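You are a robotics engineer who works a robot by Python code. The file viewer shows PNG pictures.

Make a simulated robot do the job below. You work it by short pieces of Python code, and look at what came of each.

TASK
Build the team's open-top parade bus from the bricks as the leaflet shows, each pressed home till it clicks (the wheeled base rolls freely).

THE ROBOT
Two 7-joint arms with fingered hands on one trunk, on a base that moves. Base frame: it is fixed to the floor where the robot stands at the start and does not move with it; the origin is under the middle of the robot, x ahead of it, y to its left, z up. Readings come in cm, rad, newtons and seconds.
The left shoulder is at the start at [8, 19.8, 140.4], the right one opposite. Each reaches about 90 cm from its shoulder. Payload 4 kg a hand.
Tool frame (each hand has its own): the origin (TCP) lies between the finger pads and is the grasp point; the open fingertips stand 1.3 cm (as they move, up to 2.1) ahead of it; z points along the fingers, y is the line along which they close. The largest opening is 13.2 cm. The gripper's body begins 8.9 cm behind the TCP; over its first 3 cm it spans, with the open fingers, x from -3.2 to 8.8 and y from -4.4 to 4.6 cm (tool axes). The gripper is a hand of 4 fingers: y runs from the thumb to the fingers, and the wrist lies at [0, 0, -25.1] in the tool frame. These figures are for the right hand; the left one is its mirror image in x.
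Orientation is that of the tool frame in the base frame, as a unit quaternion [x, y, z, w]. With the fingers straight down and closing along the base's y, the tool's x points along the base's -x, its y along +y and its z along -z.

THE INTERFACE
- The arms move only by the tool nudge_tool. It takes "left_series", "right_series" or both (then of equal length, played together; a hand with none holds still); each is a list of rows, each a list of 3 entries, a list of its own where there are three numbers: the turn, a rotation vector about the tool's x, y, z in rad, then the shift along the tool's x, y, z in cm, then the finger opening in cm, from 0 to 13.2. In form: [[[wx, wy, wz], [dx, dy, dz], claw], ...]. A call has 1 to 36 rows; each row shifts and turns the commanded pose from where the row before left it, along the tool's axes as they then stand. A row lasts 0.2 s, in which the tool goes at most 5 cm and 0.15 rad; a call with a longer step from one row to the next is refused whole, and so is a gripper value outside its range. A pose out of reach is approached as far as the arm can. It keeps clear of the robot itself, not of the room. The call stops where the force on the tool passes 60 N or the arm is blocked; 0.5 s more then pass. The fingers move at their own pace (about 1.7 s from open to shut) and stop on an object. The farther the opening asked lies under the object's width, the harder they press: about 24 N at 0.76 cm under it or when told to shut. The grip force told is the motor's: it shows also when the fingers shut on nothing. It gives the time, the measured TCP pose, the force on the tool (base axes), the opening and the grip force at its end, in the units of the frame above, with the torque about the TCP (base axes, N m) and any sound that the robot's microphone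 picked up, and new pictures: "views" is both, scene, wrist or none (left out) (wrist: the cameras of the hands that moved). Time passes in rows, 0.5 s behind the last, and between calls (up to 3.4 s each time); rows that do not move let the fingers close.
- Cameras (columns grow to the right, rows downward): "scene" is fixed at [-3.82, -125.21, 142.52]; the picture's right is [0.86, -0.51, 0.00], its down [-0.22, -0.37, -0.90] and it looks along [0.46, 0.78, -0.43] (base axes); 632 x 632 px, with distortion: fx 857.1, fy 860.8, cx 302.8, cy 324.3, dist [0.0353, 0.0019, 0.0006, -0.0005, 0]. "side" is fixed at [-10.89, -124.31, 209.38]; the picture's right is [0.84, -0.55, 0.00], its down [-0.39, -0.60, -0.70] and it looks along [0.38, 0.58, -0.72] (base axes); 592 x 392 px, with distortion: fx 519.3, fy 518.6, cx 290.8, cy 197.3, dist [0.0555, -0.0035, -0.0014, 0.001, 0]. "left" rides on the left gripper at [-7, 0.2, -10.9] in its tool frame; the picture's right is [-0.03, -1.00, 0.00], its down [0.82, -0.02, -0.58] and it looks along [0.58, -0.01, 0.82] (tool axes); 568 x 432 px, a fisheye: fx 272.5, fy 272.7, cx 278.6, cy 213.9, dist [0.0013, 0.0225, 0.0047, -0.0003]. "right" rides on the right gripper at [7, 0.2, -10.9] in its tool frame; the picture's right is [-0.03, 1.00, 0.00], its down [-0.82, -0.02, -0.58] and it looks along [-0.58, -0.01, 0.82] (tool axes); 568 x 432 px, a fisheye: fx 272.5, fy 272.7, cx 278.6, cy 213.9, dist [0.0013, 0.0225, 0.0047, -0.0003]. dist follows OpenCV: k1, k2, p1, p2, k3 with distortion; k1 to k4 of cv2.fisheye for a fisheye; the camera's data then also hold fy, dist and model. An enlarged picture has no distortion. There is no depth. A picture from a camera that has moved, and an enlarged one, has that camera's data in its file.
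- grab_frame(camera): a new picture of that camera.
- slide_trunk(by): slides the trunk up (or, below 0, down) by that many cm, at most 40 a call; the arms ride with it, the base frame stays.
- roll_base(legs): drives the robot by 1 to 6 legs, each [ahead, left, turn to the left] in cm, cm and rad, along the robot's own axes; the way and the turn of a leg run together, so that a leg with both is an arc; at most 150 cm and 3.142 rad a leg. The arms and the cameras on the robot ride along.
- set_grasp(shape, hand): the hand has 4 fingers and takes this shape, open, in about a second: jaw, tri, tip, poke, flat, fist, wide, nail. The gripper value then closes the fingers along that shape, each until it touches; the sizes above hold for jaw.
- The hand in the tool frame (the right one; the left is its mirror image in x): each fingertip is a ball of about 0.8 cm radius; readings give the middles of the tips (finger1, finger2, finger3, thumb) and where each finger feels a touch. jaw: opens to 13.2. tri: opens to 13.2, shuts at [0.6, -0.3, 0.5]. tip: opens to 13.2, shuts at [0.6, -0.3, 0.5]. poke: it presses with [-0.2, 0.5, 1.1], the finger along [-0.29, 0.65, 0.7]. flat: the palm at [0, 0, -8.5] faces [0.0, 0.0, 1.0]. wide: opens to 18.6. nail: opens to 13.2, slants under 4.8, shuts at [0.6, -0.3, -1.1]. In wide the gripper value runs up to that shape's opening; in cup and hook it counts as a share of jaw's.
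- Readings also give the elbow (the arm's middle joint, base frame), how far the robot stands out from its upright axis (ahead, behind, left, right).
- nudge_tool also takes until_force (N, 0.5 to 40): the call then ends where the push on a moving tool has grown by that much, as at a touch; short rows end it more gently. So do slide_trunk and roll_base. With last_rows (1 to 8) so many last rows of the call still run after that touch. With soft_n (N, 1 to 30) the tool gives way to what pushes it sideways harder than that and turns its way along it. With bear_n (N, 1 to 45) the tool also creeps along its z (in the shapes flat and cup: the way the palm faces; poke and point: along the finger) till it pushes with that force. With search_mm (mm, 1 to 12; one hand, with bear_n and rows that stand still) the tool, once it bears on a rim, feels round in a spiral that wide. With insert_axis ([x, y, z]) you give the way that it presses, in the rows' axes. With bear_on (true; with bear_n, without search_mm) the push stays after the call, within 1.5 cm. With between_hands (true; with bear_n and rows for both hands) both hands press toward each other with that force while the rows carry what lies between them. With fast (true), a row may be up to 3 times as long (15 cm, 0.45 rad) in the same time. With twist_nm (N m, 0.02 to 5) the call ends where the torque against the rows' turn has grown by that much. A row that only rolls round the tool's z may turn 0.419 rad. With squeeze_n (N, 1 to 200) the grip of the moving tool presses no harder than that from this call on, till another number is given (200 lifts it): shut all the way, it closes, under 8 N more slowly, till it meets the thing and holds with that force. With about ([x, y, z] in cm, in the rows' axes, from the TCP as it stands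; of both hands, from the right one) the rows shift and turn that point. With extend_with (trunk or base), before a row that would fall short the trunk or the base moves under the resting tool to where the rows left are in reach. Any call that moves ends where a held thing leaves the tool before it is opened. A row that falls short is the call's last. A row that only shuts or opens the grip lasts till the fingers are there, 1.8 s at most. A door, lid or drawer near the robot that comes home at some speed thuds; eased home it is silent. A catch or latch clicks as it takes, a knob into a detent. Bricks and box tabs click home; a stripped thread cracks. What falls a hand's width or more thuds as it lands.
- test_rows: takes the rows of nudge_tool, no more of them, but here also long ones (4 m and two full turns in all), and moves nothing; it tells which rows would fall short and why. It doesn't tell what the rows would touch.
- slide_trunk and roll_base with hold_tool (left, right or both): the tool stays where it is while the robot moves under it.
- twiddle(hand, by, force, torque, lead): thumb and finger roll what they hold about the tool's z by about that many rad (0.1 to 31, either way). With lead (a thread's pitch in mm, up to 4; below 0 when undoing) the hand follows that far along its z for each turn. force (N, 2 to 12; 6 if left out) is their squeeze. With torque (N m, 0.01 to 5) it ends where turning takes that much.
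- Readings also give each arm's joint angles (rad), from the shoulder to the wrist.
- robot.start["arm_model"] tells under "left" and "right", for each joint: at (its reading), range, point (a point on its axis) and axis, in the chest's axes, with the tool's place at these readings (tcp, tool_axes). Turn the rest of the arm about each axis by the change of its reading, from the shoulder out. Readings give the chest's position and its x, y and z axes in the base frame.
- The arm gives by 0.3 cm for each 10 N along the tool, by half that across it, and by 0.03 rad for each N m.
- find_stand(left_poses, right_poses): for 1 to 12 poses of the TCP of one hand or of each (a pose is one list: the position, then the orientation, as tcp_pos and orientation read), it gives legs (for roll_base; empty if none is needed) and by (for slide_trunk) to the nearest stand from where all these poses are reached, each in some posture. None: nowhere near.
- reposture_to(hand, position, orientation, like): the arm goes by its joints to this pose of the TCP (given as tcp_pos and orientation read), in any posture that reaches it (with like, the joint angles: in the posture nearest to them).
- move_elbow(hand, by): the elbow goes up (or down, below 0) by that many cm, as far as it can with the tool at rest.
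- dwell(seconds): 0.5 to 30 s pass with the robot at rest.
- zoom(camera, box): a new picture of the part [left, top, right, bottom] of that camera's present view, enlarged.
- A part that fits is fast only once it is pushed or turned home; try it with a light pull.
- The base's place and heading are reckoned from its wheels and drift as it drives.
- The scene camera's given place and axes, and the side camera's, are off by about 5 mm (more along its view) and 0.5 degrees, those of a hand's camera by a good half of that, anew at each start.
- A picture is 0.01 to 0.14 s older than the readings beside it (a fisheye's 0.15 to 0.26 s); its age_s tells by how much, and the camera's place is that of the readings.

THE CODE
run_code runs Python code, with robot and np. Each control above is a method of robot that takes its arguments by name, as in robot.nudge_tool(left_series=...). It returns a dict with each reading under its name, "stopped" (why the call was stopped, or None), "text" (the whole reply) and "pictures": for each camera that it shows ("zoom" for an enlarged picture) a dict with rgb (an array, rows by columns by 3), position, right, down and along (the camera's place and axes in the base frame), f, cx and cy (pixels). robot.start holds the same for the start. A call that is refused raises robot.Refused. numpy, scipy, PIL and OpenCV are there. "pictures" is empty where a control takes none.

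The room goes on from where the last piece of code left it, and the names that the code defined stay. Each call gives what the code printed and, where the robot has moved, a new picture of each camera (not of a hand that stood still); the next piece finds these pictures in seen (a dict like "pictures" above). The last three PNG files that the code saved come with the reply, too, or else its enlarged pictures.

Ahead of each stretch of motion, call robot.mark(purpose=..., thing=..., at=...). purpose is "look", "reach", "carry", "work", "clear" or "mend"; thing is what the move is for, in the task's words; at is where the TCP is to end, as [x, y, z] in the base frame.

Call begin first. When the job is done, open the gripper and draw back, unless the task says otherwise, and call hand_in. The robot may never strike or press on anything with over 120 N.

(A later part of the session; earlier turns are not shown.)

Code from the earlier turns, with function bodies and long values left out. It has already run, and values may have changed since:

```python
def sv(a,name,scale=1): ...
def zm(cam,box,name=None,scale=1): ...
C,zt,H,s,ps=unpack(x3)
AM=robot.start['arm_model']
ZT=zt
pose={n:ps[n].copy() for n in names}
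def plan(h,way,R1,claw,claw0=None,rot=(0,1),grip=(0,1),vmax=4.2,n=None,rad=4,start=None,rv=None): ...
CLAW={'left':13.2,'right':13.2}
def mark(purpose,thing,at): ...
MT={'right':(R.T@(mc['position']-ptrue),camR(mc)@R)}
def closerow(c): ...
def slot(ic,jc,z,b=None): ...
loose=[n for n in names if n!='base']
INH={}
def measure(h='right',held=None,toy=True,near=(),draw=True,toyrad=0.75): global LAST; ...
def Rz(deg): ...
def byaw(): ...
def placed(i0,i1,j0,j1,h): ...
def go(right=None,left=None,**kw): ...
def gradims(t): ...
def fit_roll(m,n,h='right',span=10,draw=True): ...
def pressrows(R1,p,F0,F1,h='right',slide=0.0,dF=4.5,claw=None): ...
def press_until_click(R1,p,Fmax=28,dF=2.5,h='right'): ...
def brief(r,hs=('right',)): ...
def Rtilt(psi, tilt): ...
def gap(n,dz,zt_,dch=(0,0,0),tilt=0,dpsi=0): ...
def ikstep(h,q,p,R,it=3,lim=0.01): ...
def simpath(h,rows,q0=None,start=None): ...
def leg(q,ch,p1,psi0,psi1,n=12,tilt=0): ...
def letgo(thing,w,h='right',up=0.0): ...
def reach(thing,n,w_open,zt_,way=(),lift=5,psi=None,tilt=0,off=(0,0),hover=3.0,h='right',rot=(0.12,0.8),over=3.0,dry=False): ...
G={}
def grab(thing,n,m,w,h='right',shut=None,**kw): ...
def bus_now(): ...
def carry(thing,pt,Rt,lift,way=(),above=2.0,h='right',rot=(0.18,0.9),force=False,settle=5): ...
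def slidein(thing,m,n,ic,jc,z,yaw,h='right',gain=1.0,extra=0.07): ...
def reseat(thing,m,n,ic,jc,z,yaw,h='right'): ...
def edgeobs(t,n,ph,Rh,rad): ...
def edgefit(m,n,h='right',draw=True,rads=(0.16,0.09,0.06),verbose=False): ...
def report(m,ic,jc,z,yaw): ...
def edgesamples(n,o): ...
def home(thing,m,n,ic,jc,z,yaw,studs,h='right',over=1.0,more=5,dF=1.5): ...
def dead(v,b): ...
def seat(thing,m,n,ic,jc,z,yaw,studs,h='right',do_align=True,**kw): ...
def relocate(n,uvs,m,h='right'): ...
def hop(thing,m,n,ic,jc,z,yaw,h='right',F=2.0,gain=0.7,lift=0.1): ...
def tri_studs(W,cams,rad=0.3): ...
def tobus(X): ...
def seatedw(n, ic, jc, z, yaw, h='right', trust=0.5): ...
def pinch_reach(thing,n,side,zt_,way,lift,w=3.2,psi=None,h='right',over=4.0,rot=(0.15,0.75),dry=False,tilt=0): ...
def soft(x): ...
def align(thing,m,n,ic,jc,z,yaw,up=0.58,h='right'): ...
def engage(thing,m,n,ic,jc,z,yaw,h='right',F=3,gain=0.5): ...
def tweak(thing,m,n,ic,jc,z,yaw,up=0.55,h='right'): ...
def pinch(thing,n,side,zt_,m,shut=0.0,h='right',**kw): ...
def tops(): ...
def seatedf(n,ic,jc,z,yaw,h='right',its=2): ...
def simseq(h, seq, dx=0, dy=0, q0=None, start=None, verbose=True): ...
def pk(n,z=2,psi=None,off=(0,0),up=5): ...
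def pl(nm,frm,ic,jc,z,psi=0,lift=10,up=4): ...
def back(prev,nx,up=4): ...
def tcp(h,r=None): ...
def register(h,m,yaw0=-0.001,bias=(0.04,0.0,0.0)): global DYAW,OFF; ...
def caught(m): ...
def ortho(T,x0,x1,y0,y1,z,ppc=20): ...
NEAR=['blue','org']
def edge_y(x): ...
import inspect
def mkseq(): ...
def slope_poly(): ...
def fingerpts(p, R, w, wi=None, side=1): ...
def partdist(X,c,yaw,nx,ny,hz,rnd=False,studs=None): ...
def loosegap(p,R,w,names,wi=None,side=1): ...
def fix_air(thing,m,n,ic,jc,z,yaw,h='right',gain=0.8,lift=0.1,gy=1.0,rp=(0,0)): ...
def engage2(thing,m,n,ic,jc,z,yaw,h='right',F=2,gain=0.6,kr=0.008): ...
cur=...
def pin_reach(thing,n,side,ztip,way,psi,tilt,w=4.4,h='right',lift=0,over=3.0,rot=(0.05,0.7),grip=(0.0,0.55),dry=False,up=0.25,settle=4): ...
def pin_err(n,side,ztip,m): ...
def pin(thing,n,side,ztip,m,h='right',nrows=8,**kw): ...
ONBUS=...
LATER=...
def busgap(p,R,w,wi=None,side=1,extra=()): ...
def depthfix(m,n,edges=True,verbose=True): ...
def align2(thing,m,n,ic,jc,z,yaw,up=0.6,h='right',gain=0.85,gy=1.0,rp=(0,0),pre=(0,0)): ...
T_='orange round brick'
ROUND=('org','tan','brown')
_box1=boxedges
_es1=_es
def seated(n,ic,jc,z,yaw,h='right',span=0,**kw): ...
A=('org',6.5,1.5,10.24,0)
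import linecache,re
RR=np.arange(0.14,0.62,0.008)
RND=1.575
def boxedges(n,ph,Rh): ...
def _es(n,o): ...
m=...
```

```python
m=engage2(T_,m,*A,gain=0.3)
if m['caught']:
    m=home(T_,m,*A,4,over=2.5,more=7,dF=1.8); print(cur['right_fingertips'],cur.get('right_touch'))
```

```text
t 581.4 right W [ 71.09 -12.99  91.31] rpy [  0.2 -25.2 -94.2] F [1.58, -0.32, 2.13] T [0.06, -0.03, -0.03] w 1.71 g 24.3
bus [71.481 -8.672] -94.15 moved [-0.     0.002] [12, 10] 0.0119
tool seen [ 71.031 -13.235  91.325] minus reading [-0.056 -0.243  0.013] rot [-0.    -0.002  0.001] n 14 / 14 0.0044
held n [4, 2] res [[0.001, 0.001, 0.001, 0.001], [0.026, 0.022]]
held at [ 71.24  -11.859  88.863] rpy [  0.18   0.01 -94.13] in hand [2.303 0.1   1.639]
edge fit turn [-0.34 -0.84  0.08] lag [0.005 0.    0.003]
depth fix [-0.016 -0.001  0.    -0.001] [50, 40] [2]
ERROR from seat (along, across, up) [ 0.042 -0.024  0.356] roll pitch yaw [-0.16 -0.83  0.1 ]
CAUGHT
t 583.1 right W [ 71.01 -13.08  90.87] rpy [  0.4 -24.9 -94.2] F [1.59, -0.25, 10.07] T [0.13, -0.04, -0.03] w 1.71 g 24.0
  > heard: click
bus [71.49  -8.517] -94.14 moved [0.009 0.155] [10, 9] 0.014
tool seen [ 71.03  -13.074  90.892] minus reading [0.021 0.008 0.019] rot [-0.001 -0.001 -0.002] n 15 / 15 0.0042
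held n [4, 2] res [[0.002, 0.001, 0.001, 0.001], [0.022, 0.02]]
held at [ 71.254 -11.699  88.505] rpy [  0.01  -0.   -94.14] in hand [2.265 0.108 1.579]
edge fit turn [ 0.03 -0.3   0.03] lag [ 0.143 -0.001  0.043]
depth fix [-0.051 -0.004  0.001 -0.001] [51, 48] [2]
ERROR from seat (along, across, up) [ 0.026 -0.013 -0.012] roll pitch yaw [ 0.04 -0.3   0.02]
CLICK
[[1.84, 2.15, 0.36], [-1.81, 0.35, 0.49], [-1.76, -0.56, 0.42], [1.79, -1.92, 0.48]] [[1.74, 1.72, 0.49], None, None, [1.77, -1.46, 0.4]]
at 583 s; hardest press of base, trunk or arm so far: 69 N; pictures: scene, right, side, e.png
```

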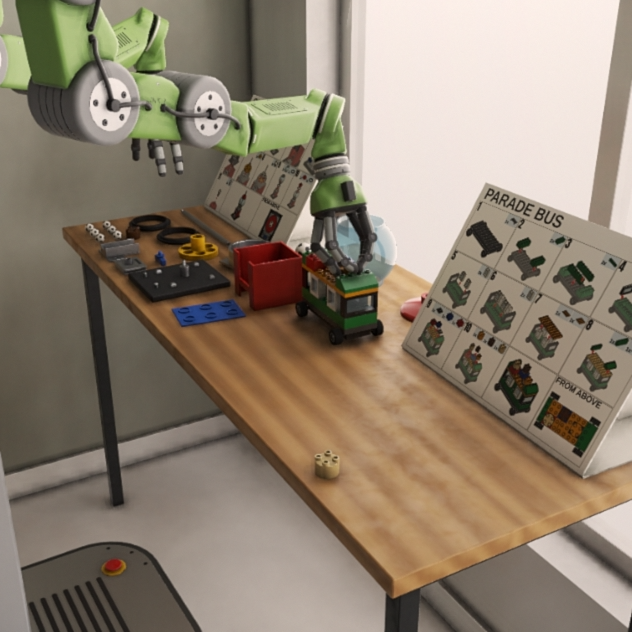

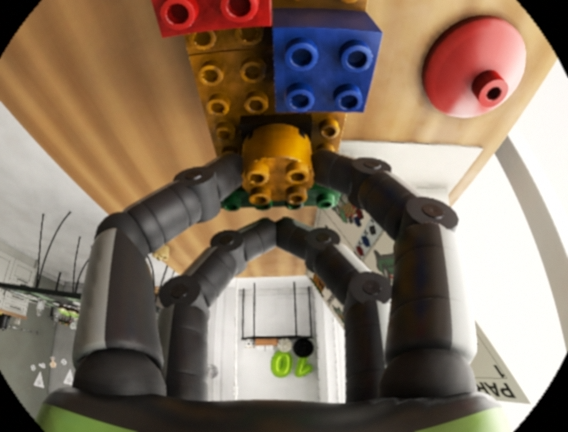

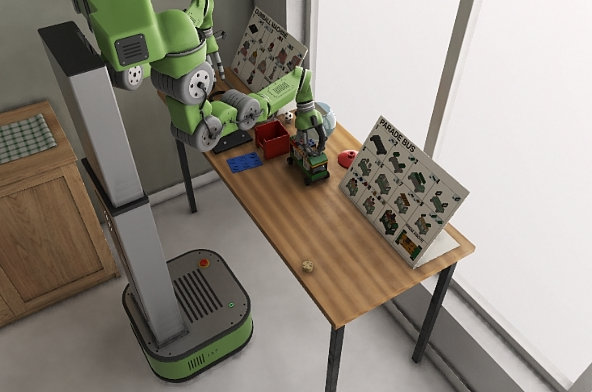

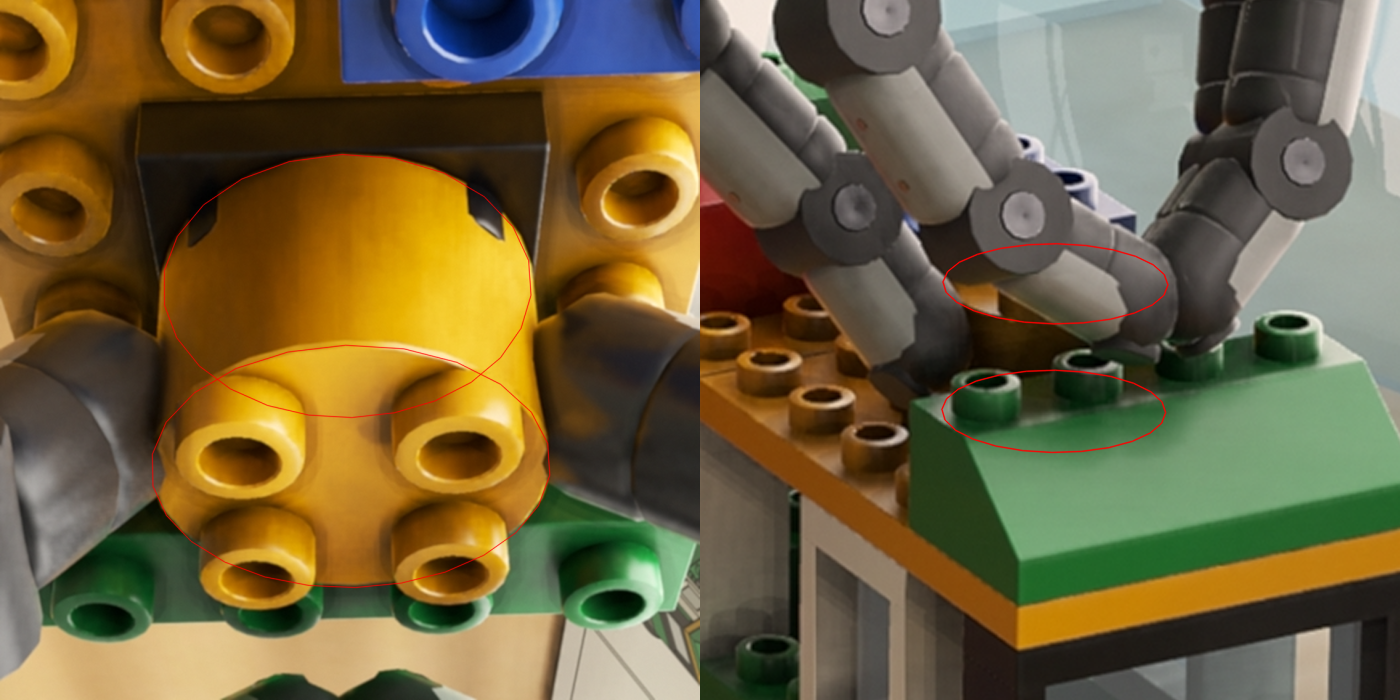

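```python
letgo(T_,3.9); placed(6,7,1,2,1.92); INH.pop('right',None); ONBUS['org']=LATER['org']
for tl in(0,6,10):
    R=Rtilt(byaw(),tl); p=slot(1.5,0.5,11.52+1.25)-R@np.array([1.8,0,0.4]); print('tan',tl,busgap(p,R,2.5,-0.6),busgap(p,R,4.0))
n='tan'; T_='tan round brick'
for way in ([np.array([64,-28,ZT+15]),np.array([56,-44,ZT+11])],[np.array([66,-30,ZT+15]),np.array([60,-48,ZT+11])],[np.array([58,-30,ZT+14])]):
    pin_reach(T_,n,+1,1.42,way,np.degrees(pose[n][2]),8,lift=5.0,rot=(0.2,0.7),grip=(0.3,0.6),dry=True)
print(cur['right_joint angles'],cur['right_elbow'])
```

```text
t 584.8 right W [ 71.14 -12.85  90.88] rpy [  0.  -25.1 -94. ] F [-0.2, 0.0, -0.3] T [0.01, 0.06, 0.0] w 4.06 g 0.0
tan 0 {'red': 0.41, 'blue': 0.6} {'red': 0.84, 'blue': -0.14}
tan 6 {'red': 0.4, 'blue': 0.92} {'red': 0.84, 'blue': 0.2}
tan 10 {'red': 0.4} {'red': 0.84, 'blue': 0.45}
20 rows; column gap 1.0 joint margin 0.24 3 every row is in reach
NOT MOVED
21 rows; column gap 1.4 joint margin 0.3 3 every row is in reach
NOT MOVED
20 rows; column gap -0.8 joint margin 0.16 3 every row is in reach
NOT MOVED
[-0.353, 0.105, 1.042, 0.349, 0.295, -2.063, 1.108] [43.45, -12.37, 119.76]
at 585 s; hardest press of base, trunk or arm so far: 69 N; pictures: scene, right, side
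```

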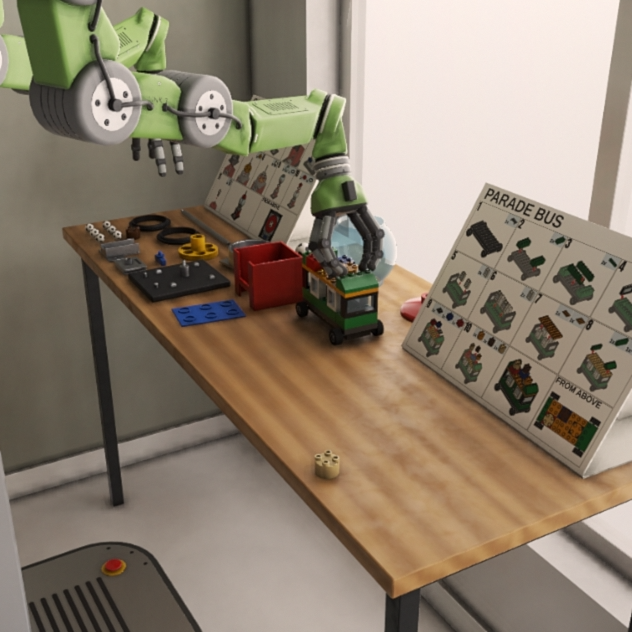

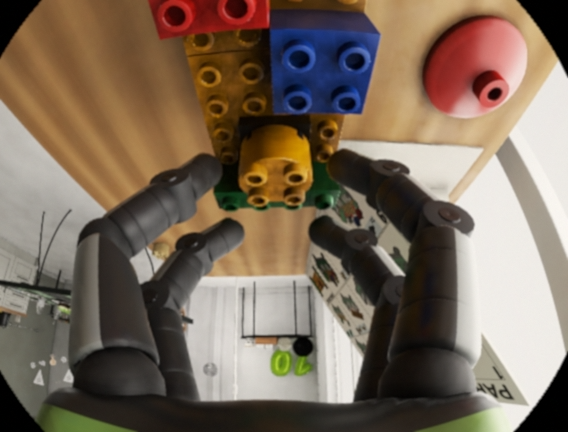

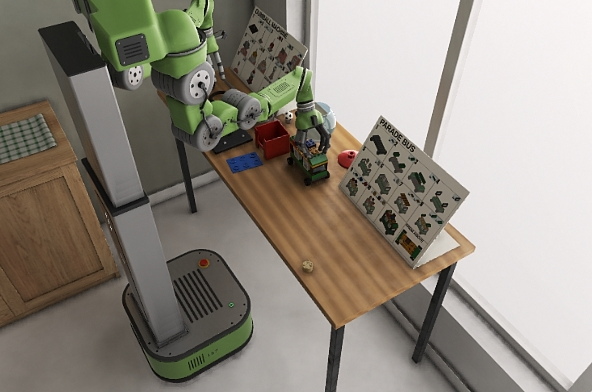

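```python
def simrows(h,way,R1,q0,start,rot=(0.2,0.7)):
    rows=plan(h,way,R1,3,start=start,rot=rot); s=simpath(h,rows,q0); return s
p,R=tcp('right'); q0=cur['right_joint angles']; y0=np.degrees(pose['tan'][2])
for nm,psi,side,tl,pp in (('a',y0,1,0,0),('b',y0,1,4,0),('c',y0+90,-1,-10,90),('c2',y0+90,-1,-15,90),('d',y0-90,1,10,-90)):
    Rg=Rtilt(psi,tl); g=np.r_[pose['tan'][:2],ZT+1.42]-Rg@np.array([1.8*side,0,0.48])
    for way in ([np.array([66,-30,ZT+15]),np.array([59,-47,ZT+10])],[np.array([64,-34,ZT+12]),np.array([54,-48,ZT+7])]):
        s=simrows('right',[p+[0,0,5]]+way+[g+[0,0,4.5],g],Rg,q0,(p,R),rot=(0.15,0.55))
        Rp=Rtilt(byaw()+pp,tl); gp=slot(1.5,0.5,11.52+1.42+1)-Rp@np.array([1.8*side,0,0.48])
        s2=simrows('right',[g+[0,0,4]]+way[::-1]+[gp+[0,0,3.5],gp],Rp,s[-1,:7],(g,Rg))
        print(nm,'gap reach',s[:,-1].min().round(1),'end',s[-1,-1].round(1),'carry',s2[:,-1].min().round(1),'q',s[-1,:7].round(2),s2[-1,:7].round(2))
    pp_=slot(1.5,0.5,11.52+1.25)-Rp@np.array([1.8*side,0,0.4]); print('   ',busgap(pp_,Rp,2.5,-0.6,side),busgap(pp_,Rp,3.6))
```

```text
a gap reach 3.2 end 3.8 carry 3.3 q [ 0.96 -0.45  1.06  0.83  0.53 -1.73 -0.52] [-0.3  -0.09  1.29  0.41  0.64 -1.96  1.01]
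a gap reach 3.3 end 3.8 carry 3.3 q [ 0.96 -0.45  1.07  0.82  0.53 -1.72 -0.53] [-0.3  -0.09  1.28  0.42  0.64 -1.97  1.01]
    {'red': 0.41, 'blue': 0.6} {'red': 0.7, 'blue': -0.19}
b gap reach 2.3 end 3.0 carry 2.4 q [ 0.93 -0.52  1.08  0.88  0.46 -1.65 -0.52] [-0.34 -0.05  1.26  0.39  0.6  -2.    1.06]
b gap reach 2.5 end 3.0 carry 2.6 q [ 0.93 -0.52  1.08  0.88  0.46 -1.65 -0.52] [-0.34 -0.05  1.26  0.4   0.6  -2.    1.06]
    {'red': 0.4, 'blue': 0.81} {'red': 0.7, 'blue': 0.06}
Traceback (most recent call last):
  File "code251", line 7, in <module>
    s=simrows('right',[p+[0,0,5]]+way+[g+[0,0,4.5],g],Rg,q0,(p,R),rot=(0.15,0.55))
  File "code251", line 2, in simrows
    rows=plan(h,way,R1,3,start=start,rot=rot); s=simpath(h,rows,q0); return s
  File "code23", line 32, in plan
    raise Exception('too long')
Exception: too long
at 585 s; hardest press of base, trunk or arm so far: 69 N; pictures: none, as the robot has not moved
```

```python
if pin_reach(T_,n,+1,1.42,[np.array([64,-34,ZT+13]),np.array([54,-48,ZT+8])],np.degrees(pose[n][2]),5,lift=5.0,rot=(0.15,0.55),grip=(0.3,0.6),over=2.0,settle=6):
    m=measure('right',None,False,['tan']); print(pin_err(n,1,1.42,m))
```

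```text
22 rows; column gap 2.3 joint margin 0.29 3 every row is in reach
t 589.9 right W [ 46.14 -47.73  80.35] rpy [ -0.1  -5.1 -84.8] F [0.1, 0.06, -0.12] T [0.02, 0.06, 0.02] w 4.34 g 0.0
gap 2.8 [0.916, -0.534, 1.107, 0.843, 0.428, -1.6, -0.529]
tool seen [ 46.275 -47.862  80.408] minus reading [ 0.133 -0.137  0.055] rot [ 0.    -0.001 -0.001] n 4 / 4 0.002
[ 0.453 -0.145  0.05 ]
at 590 s; hardest press of base, trunk or arm so far: 69 N; pictures: scene, right, side, m.png
```

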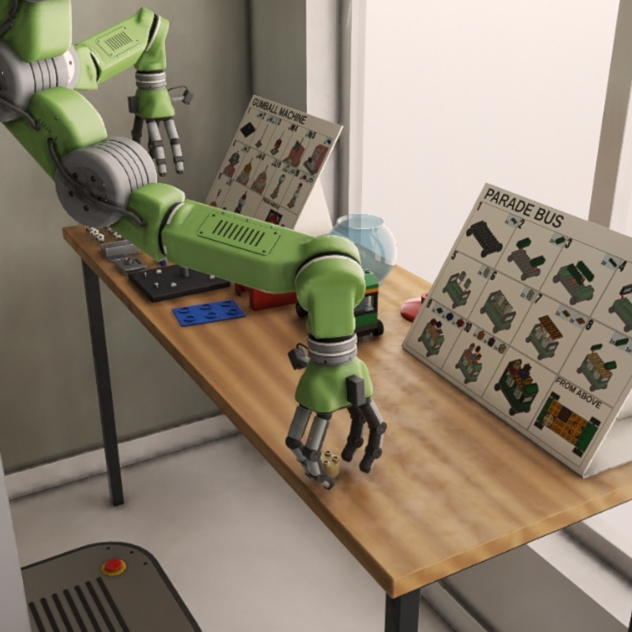

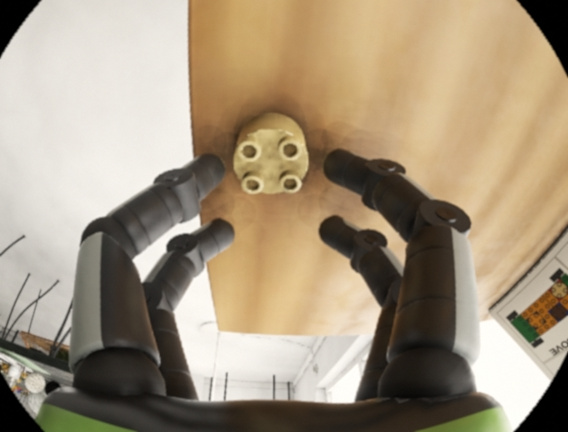

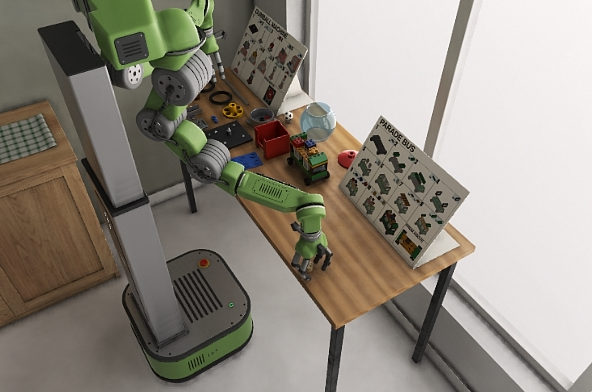

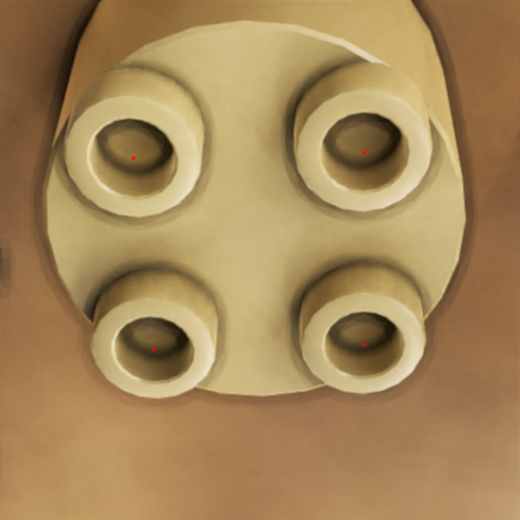

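```python
def centre_and_pinch(thing,n,side,ztip,m,h='right',gain=0.85,w=3.8,near=None):
    e=pin_err(n,side,ztip,m); d=gain*e; mark('reach',thing,G[h][0]); w0=CLAW[h]
    go(**{h:[[[0,0,0],(d/2).tolist(),w0],[[0,0,0],(d/2).tolist(),(w0+w)/2]]+[[[0,0,0],[0,0,0],w]]*4})
    m=measure(h,None,False,near or [n],draw=False); e=pin_err(n,side,ztip,m); print(e,cur[h+'_fingertips'])
    if np.abs(e).max()<0.15:
        go(**{h:closerow(0.0)*8},squeeze_n=24); print(cur[h+'_fingertips'],cur.get(h+'_touch'))
        INH[h]=(m['R'].T@(np.r_[pose[n][:2],ZT]-m['p']),m['R'].T@Rz(np.degrees(pose[n][2])))
        if n in loose: loose.remove(n)
        return True,m
    return False,m
ok,m=centre_and_pinch(T_,n,1,1.44,m); print(ok)
```

```text
t 591.4 right W [ 45.98 -47.31  80.47] rpy [ -0.1  -5.1 -84.8] F [-0.14, -0.1, 0.13] T [-0.01, 0.01, -0.02] w 3.9 g 0.2
tool seen [ 46.11  -47.416  80.479] minus reading [ 0.131 -0.11   0.006] rot [ 0.    -0.001 -0.001] n 4 / 4 0.0018
[ 0.001 -0.022  0.141] [[1.77, 2.71, 0.48], [-1.75, 2.7, 0.48], [-1.78, -2.71, 0.55], [1.82, -2.72, 0.5]]
t 593.9 right W [ 45.99 -47.26  80.43] rpy [ -0.1  -5.1 -84.7] F [0.18, -0.08, -0.07] T [-0.02, 0.01, -0.02] w 1.78 g 23.8
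[[1.83, 1.94, 0.4], [-1.9, 0.39, 0.45], [-1.8, -0.46, 0.43], [1.77, -1.97, 0.41]] [[1.82, 1.62, 0.37], None, None, [1.74, -1.64, 0.39]]
True
at 594 s; hardest press of base, trunk or arm so far: 69 N; pictures: scene, right, side, 2228_zoom.png
```

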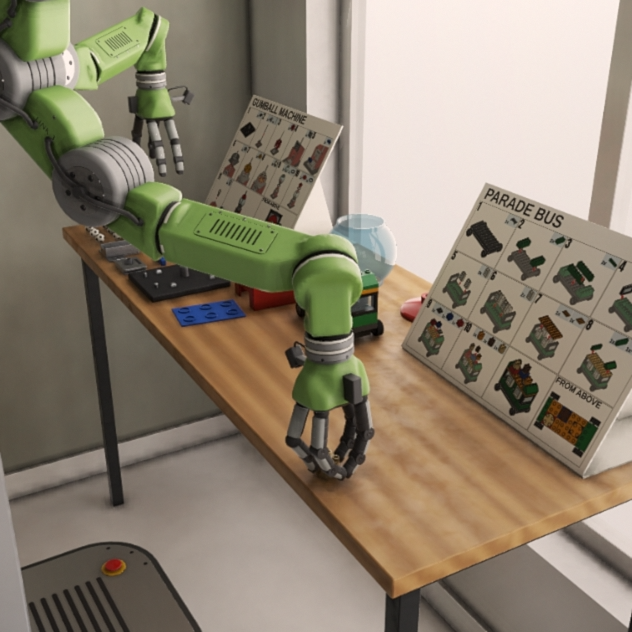

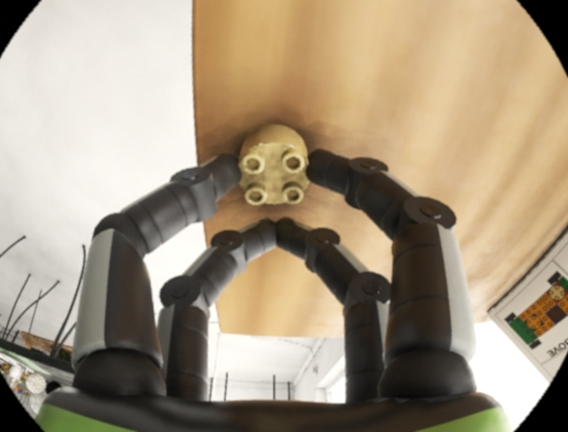

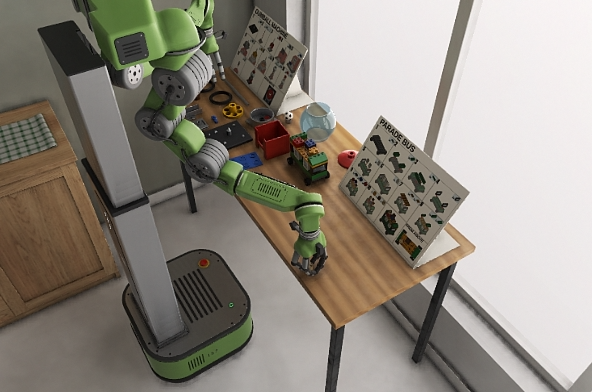

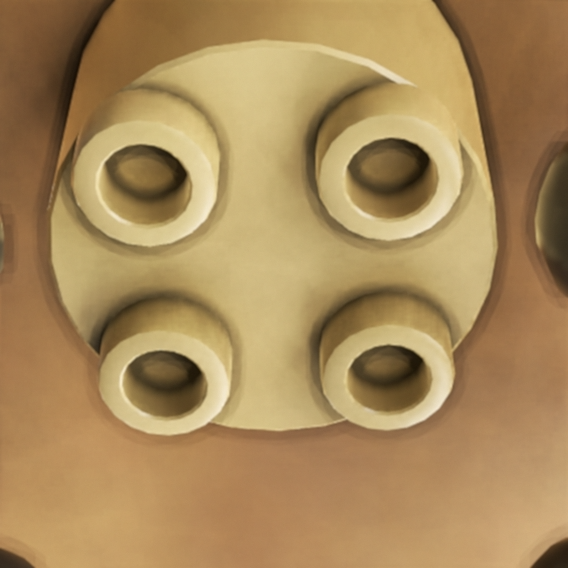

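```python
A=('tan',1.5,0.5,11.52,0)
if carry(T_,slot(1.5,0.5-0.15,11.52+1.0),Rz(byaw()),6,way=[np.array([55,-48,ZT+9]),np.array([65,-34,ZT+14]),np.array([66,-14,ZT+18.5])],above=2.8,settle=8,rot=(0.3,0.85)):
    print(cur.get('right_touch')); m=seated(*A)
```

```text
26 rows; column gap 2.1 joint margin 0.1 3 every row is in reach
t 599.8 right W [69.96 -5.45 93.17] rpy [ -0.1  -4.9 -94.1] F [0.08, 0.22, 0.02] T [-0.01, 0.02, -0.01] w 1.77 g 24.1
[[1.77, 1.61, 0.35], None, None, [1.85, -1.61, 0.33]]
bus [71.47  -8.605] -94.23 moved [-0.02  -0.088] [23, 20] 0.0092
tool seen [69.925 -5.439 93.242] minus reading [-0.032  0.007  0.07 ] rot [-0.    -0.002 -0.002] n 16 / 16 0.0046
held n [4, 2, 2] res [[0.003, 0.003, 0.001, 0.003], [0.051, 0.044], [0.026, 0.028]]
held at [70.036 -3.829 91.186] rpy [ -0.05   0.1  -94.07] in hand [ 1.786 -0.011  1.909]
edge fit turn [-0.37  0.06 -0.06] lag [ 0.075 -0.001  0.026]
depth fix [-0.017  0.035 -0.009  0.003] [62, 54] [2, 2]
ERROR from seat (along, across, up) [ 0.138 -0.162  1.42 ] roll pitch yaw [-0.42  0.16  0.1 ]
at 600 s; hardest press of base, trunk or arm so far: 69 N; pictures: scene, right, side, e.png
```

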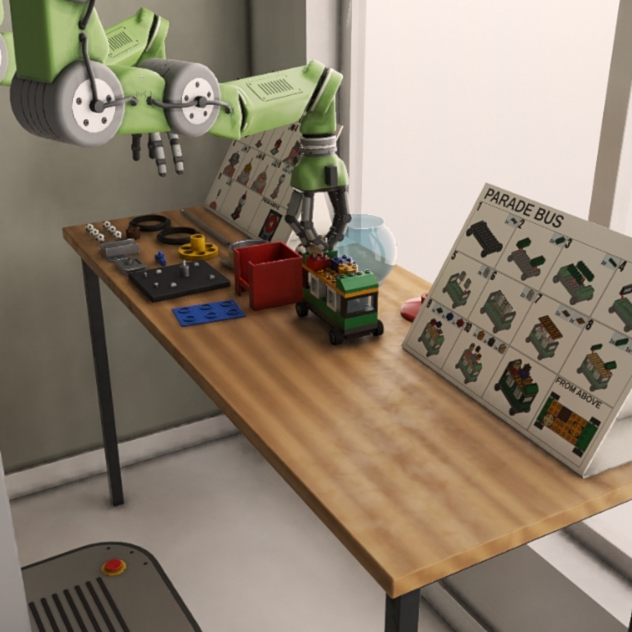

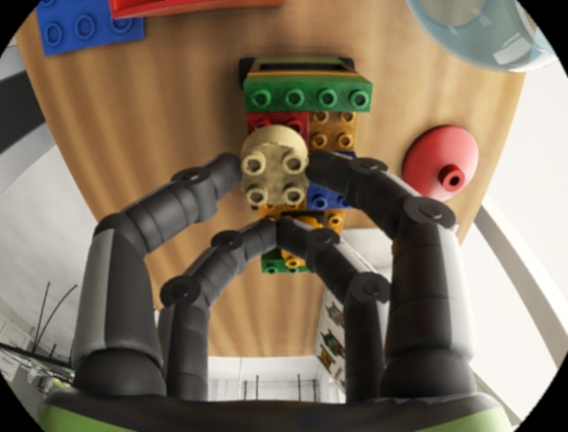

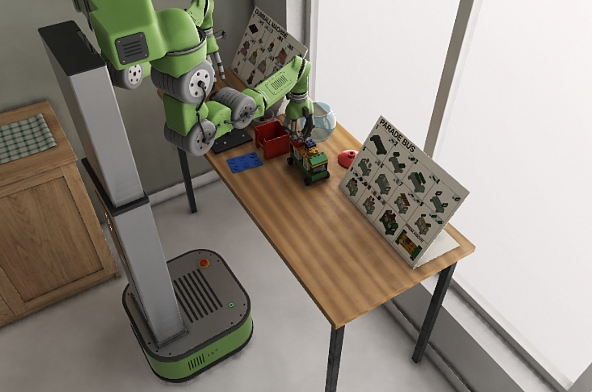

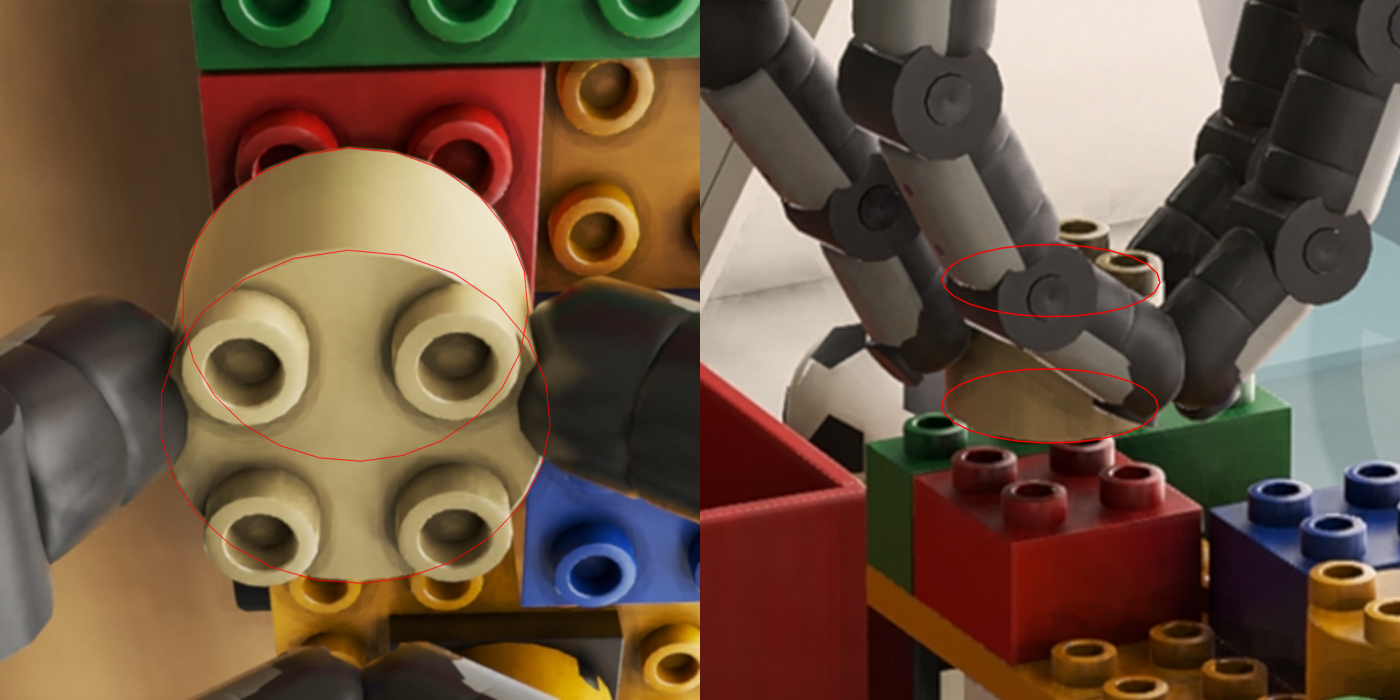

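```python
m=align2(T_,m,*A,gain=0.75,gy=0)
for k in range(2):
    if np.abs(m['err'][:2]).max()<=0.05: break
    m=fix_air(T_,m,*A,gain=0.75,gy=0)
```

```text
t 601.5 right W [69.97 -5.36 92.6 ] rpy [ -0.1  -4.9 -94.1] F [-0.05, 0.04, -0.09] T [-0.02, -0.01, -0.03] w 1.77 g 24.2
bus [71.469 -8.606] -94.17 moved [-0.002 -0.001] [19, 18] 0.0097
tool seen [69.919 -5.409 92.54 ] minus reading [-0.047 -0.053 -0.062] rot [ 0.    -0.002 -0.001] n 16 / 16 0.0042
held n [4, 2, 2] res [[0.003, 0.001, 0.003, 0.004], [0.01, 0.005], [0.021, 0.012]]
held at [70.021 -3.774 90.495] rpy [ -0.18   0.41 -94.02] in hand [ 1.807 -0.021  1.897]
edge fit turn [-0.07 -0.28 -0.02] lag [ 0.012 -0.001  0.033]
depth fix [-0.038  0.001  0.001 -0.   ] [65, 63] [2, 2]
ERROR from seat (along, across, up) [ 0.09  -0.197  0.725] roll pitch yaw [-0.25  0.13  0.13]
asked [ 0.129  0.094 -0.738] got [-0.038  0.048 -0.695]
t 602.8 right W [70.04 -5.23 92.58] rpy [ -0.1  -4.9 -94.1] F [-0.08, -0.07, -0.18] T [-0.01, 0.04, 0.02] w 1.77 g 23.9
bus [71.469 -8.606] -94.19 moved [0. 0.] [20, 19] 0.0103
tool seen [70.1   -5.319 92.513] minus reading [ 0.065 -0.093 -0.07 ] rot [-0.001 -0.002 -0.001] n 18 / 18 0.0051
held n [4, 2, 2] res [[0.002, 0.001, 0.002, 0.002], [0.005, 0.009], [0.016, 0.017]]
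held at [70.199 -3.689 90.473] rpy [ -0.3    0.23 -94.05] in hand [ 1.805 -0.023  1.889]
edge fit turn [-0.11 -0.18 -0.03] lag [0.004 0.    0.03 ]
depth fix [-0.03   0.001 -0.     0.   ] [66, 57] [2, 2]
ERROR from seat (along, across, up) [-0.008 -0.028  0.7  ] roll pitch yaw [-0.42  0.05  0.11]
asked [0.152 0.057 0.   ] got [ 0.177  0.086 -0.025]
at 603 s; hardest press of base, trunk or arm so far: 69 N; pictures: scene, right, side, e.png
```

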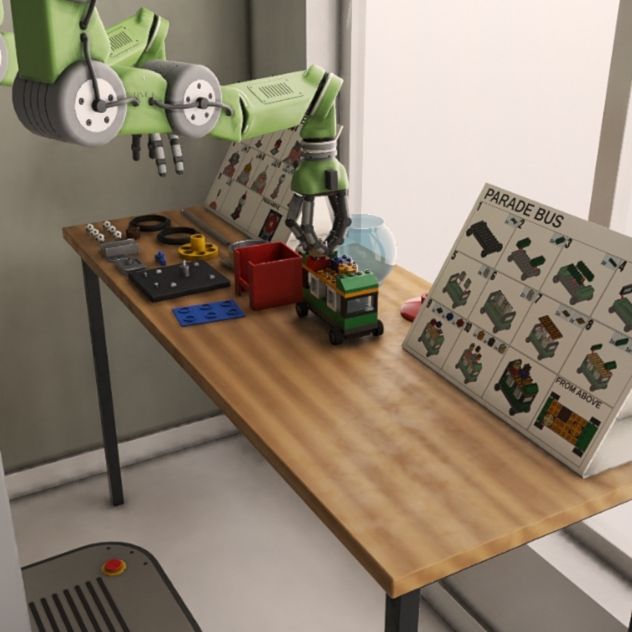

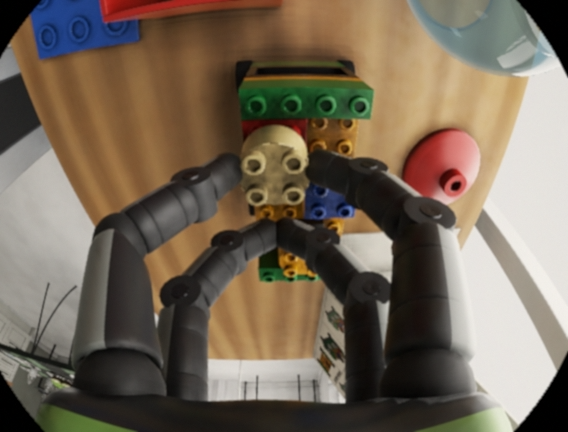

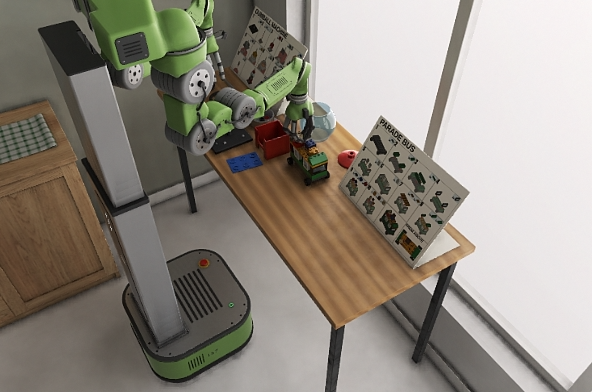

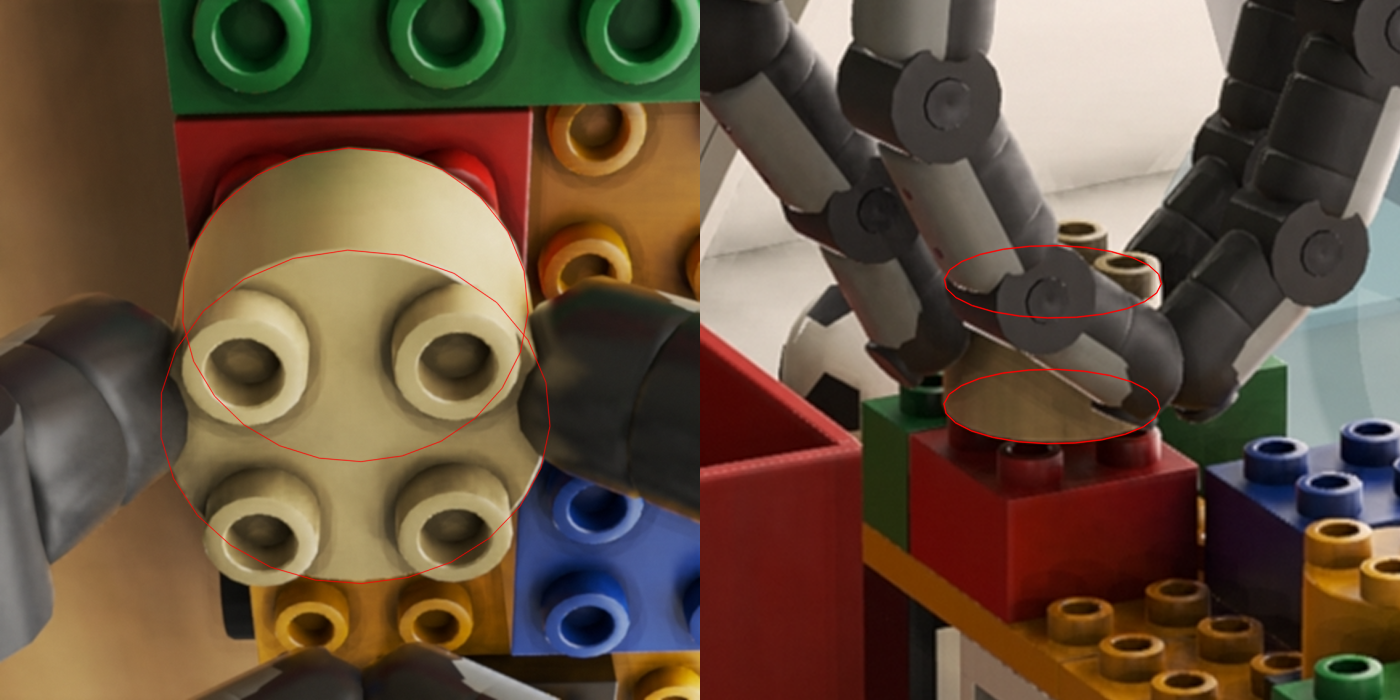

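```python
m['err'][1]=-0.05
m=engage2(T_,m,*A,gain=0.6,kr=0.004)
if m['caught']:
    m=home(T_,m,*A,4,over=2.5,more=7,dF=1.8); print(cur['right_fingertips'],cur.get('right_touch'))
```

```text
t 604.1 right W [70.05 -5.08 92.08] rpy [ -0.1  -4.9 -94.1] F [0.1, 0.05, 2.09] T [0.04, 0.01, -0.01] w 1.77 g 23.9
bus [71.464 -8.598] -94.13 moved [-0.005  0.008] [19, 19] 0.0091
tool seen [70.107 -5.316 92.157] minus reading [ 0.062 -0.24   0.074] rot [ 0.001 -0.002 -0.001] n 16 / 16 0.0047
held n [4, 2, 2] res [[0.001, 0.0, 0.001, 0.001], [0.01, 0.01], [0.014, 0.011]]
held at [70.215 -3.701 90.137] rpy [ -0.27  -0.1  -94.1 ] in hand [ 1.785 -0.013  1.874]
edge fit turn [-0.13 -0.16 -0.04] lag [ 0.005 -0.001  0.043]
depth fix [-0.036  0.002 -0.001  0.001] [73, 56] [2, 2]
ERROR from seat (along, across, up) [ 0.006 -0.001  0.367] roll pitch yaw [-0.4  -0.26 -0.01]
CAUGHT
t 605.8 right W [70.16 -5.09 91.6 ] rpy [  0.2  -4.4 -94.1] F [-0.2, 0.18, 13.16] T [0.2, 0.03, 0.01] w 1.81 g 23.9
  > heard: click
bus [71.463 -8.594] -94.13 moved [-0.001  0.004] [19, 18] 0.0108
tool seen [70.105 -5.31  91.685] minus reading [-0.05  -0.225  0.082] rot [-0.001 -0.002 -0.002] n 16 / 16 0.0046
held n [4, 2, 2] res [[0.002, 0.001, 0.002, 0.003], [0.01, 0.006], [0.016, 0.007]]
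held at [70.213 -3.692 89.787] rpy [ -0.16   0.06 -94.02] in hand [ 1.764 -0.019  1.766]
edge fit turn [-0.02 -0.35 -0.  ] lag [ 0.012 -0.001  0.036]
depth fix [-0.036  0.005  0.    -0.   ] [63, 64] [2, 2]
ERROR from seat (along, across, up) [0.009 0.004 0.012] roll pitch yaw [-0.19 -0.29  0.11]
CLICK
[[1.83, 1.94, 0.4], [-1.9, 0.39, 0.45], [-1.8, -0.46, 0.43], [1.77, -1.97, 0.41]] [[1.84, 1.61, 0.37], None, None, [1.82, -1.61, 0.41]]
at 606 s; hardest press of base, trunk or arm so far: 69 N; pictures: scene, right, side, e.png
```

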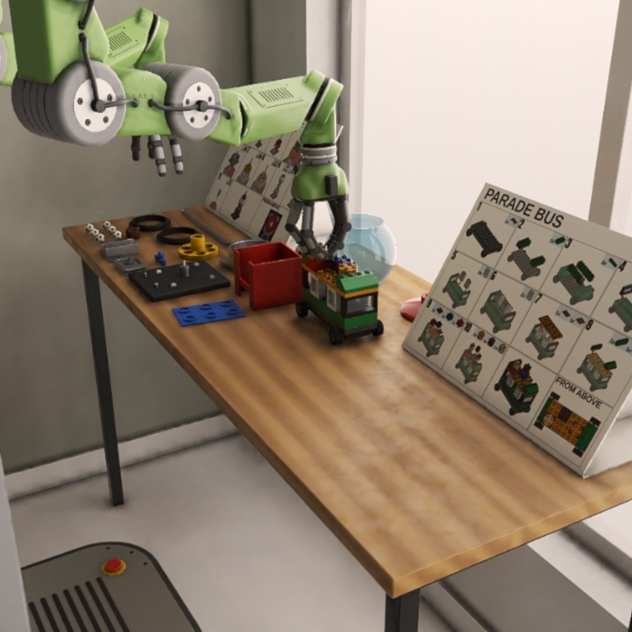

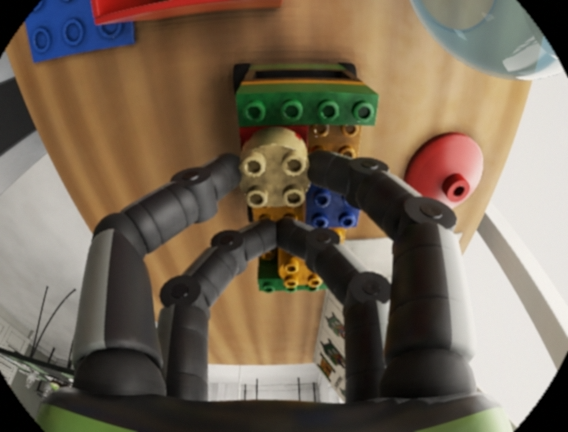

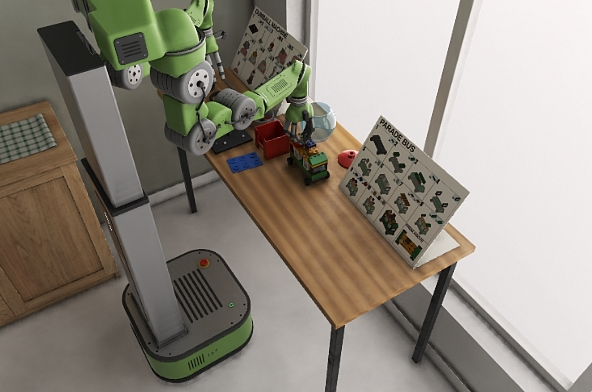

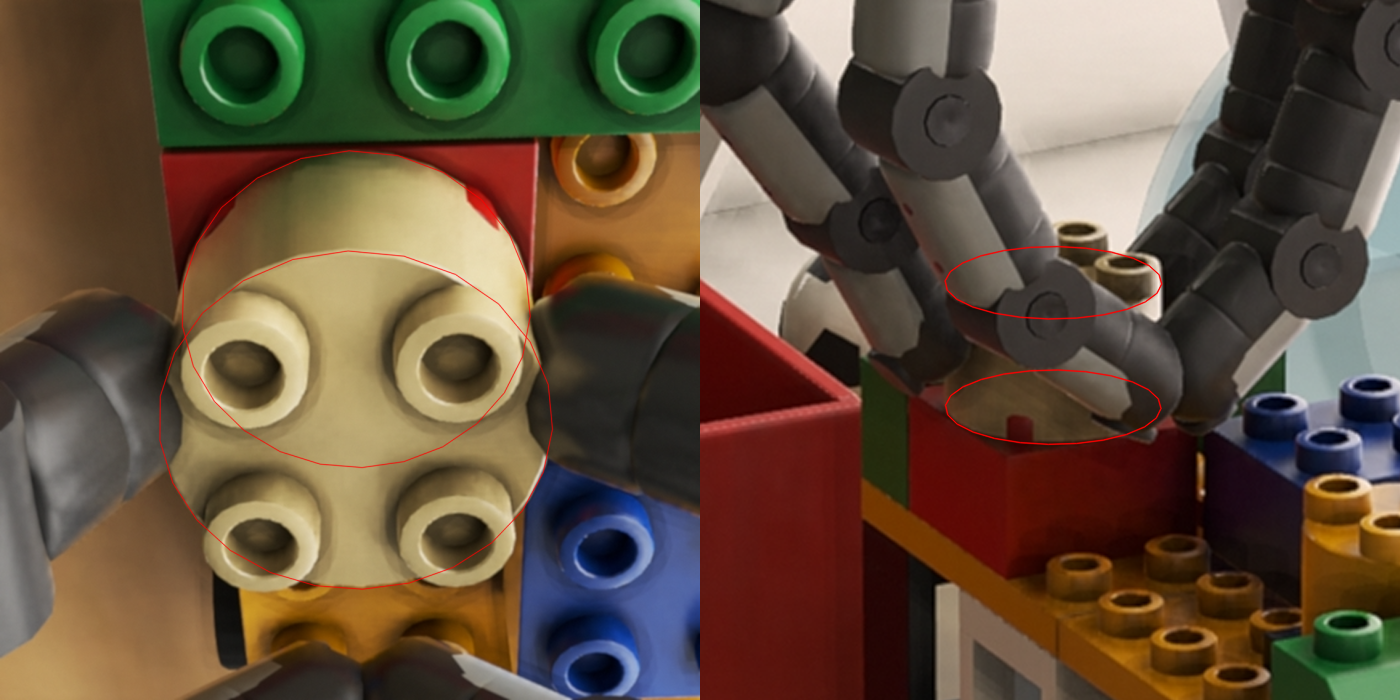

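```python
letgo(T_,3.8); placed(1,2,0,1,1.92); INH.pop('right',None); ONBUS['tan']=LATER['tan']
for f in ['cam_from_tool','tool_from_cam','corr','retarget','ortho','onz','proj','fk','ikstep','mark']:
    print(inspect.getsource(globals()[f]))
print(MT); print(C.get('left')); print(tcp('left'),cur['left_joint angles'],AM['left']['range'])
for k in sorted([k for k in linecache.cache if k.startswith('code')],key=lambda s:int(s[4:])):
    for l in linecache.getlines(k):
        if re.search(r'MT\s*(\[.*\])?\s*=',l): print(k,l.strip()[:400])
sv(zm('left',(70,20,290,240))['rgb'],'a.png',2)
```

```text
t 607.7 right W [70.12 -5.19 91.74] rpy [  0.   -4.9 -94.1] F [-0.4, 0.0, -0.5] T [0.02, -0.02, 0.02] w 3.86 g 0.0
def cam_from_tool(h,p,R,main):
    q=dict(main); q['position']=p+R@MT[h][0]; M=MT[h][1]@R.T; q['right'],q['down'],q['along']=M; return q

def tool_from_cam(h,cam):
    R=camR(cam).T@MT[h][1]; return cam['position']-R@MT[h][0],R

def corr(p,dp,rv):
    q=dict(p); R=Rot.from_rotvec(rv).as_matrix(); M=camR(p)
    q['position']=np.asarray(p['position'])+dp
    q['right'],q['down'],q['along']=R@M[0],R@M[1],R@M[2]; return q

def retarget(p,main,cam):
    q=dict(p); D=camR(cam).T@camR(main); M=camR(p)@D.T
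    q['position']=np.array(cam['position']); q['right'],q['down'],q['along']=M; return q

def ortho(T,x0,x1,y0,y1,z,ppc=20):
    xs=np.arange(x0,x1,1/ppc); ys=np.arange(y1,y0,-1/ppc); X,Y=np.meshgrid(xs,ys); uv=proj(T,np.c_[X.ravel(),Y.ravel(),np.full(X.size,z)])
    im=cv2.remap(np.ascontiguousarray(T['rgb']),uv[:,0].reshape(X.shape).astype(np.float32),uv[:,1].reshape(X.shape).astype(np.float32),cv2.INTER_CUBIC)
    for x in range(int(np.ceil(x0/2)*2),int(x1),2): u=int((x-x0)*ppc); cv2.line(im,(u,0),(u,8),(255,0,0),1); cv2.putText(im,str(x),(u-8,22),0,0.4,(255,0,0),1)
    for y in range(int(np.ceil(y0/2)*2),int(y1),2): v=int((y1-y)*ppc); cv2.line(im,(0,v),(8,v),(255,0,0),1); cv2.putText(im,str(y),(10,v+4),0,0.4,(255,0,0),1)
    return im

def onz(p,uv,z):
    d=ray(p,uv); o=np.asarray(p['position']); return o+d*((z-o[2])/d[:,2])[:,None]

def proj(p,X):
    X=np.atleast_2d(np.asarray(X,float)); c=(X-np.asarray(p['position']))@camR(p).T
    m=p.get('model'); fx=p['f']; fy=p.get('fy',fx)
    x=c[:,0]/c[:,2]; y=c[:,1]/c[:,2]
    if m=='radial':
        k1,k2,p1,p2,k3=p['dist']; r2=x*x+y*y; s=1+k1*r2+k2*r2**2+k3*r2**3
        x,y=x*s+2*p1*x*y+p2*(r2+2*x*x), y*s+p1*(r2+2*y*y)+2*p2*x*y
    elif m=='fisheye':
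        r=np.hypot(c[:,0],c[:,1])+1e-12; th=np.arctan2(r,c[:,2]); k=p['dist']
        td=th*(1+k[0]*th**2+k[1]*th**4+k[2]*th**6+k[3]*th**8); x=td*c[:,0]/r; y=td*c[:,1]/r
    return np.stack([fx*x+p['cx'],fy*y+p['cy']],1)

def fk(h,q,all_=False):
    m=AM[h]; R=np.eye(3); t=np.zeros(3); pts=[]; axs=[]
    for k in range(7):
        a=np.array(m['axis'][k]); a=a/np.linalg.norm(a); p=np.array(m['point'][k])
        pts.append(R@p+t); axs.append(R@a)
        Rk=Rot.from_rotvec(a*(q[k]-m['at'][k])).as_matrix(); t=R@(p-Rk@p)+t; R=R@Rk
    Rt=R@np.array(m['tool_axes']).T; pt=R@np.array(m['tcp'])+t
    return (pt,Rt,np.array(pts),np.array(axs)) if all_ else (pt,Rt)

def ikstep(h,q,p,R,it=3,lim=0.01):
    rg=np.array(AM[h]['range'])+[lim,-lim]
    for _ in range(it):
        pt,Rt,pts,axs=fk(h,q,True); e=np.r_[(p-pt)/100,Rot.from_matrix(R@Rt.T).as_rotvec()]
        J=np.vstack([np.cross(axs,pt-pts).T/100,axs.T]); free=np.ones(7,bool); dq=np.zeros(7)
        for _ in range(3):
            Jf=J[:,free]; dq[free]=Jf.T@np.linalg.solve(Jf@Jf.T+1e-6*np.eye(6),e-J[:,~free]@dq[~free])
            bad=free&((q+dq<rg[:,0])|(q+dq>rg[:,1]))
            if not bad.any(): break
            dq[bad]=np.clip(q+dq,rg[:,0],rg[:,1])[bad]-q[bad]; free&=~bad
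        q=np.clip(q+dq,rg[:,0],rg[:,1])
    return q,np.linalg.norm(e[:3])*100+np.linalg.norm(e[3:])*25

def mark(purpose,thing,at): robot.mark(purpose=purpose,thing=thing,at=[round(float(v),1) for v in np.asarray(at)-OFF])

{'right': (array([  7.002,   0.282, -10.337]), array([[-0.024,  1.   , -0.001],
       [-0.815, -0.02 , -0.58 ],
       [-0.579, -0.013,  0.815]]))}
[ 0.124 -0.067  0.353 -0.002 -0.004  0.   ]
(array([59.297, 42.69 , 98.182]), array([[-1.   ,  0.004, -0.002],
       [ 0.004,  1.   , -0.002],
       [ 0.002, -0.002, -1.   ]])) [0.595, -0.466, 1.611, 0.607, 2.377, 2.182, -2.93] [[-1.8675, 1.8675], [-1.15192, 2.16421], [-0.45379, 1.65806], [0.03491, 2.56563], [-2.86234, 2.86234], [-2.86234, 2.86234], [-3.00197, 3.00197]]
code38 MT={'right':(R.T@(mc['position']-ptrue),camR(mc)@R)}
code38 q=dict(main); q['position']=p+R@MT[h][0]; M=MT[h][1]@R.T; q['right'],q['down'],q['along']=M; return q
at 608 s; hardest press of base, trunk or arm so far: 69 N; pictures: scene, right, side, a.png
```

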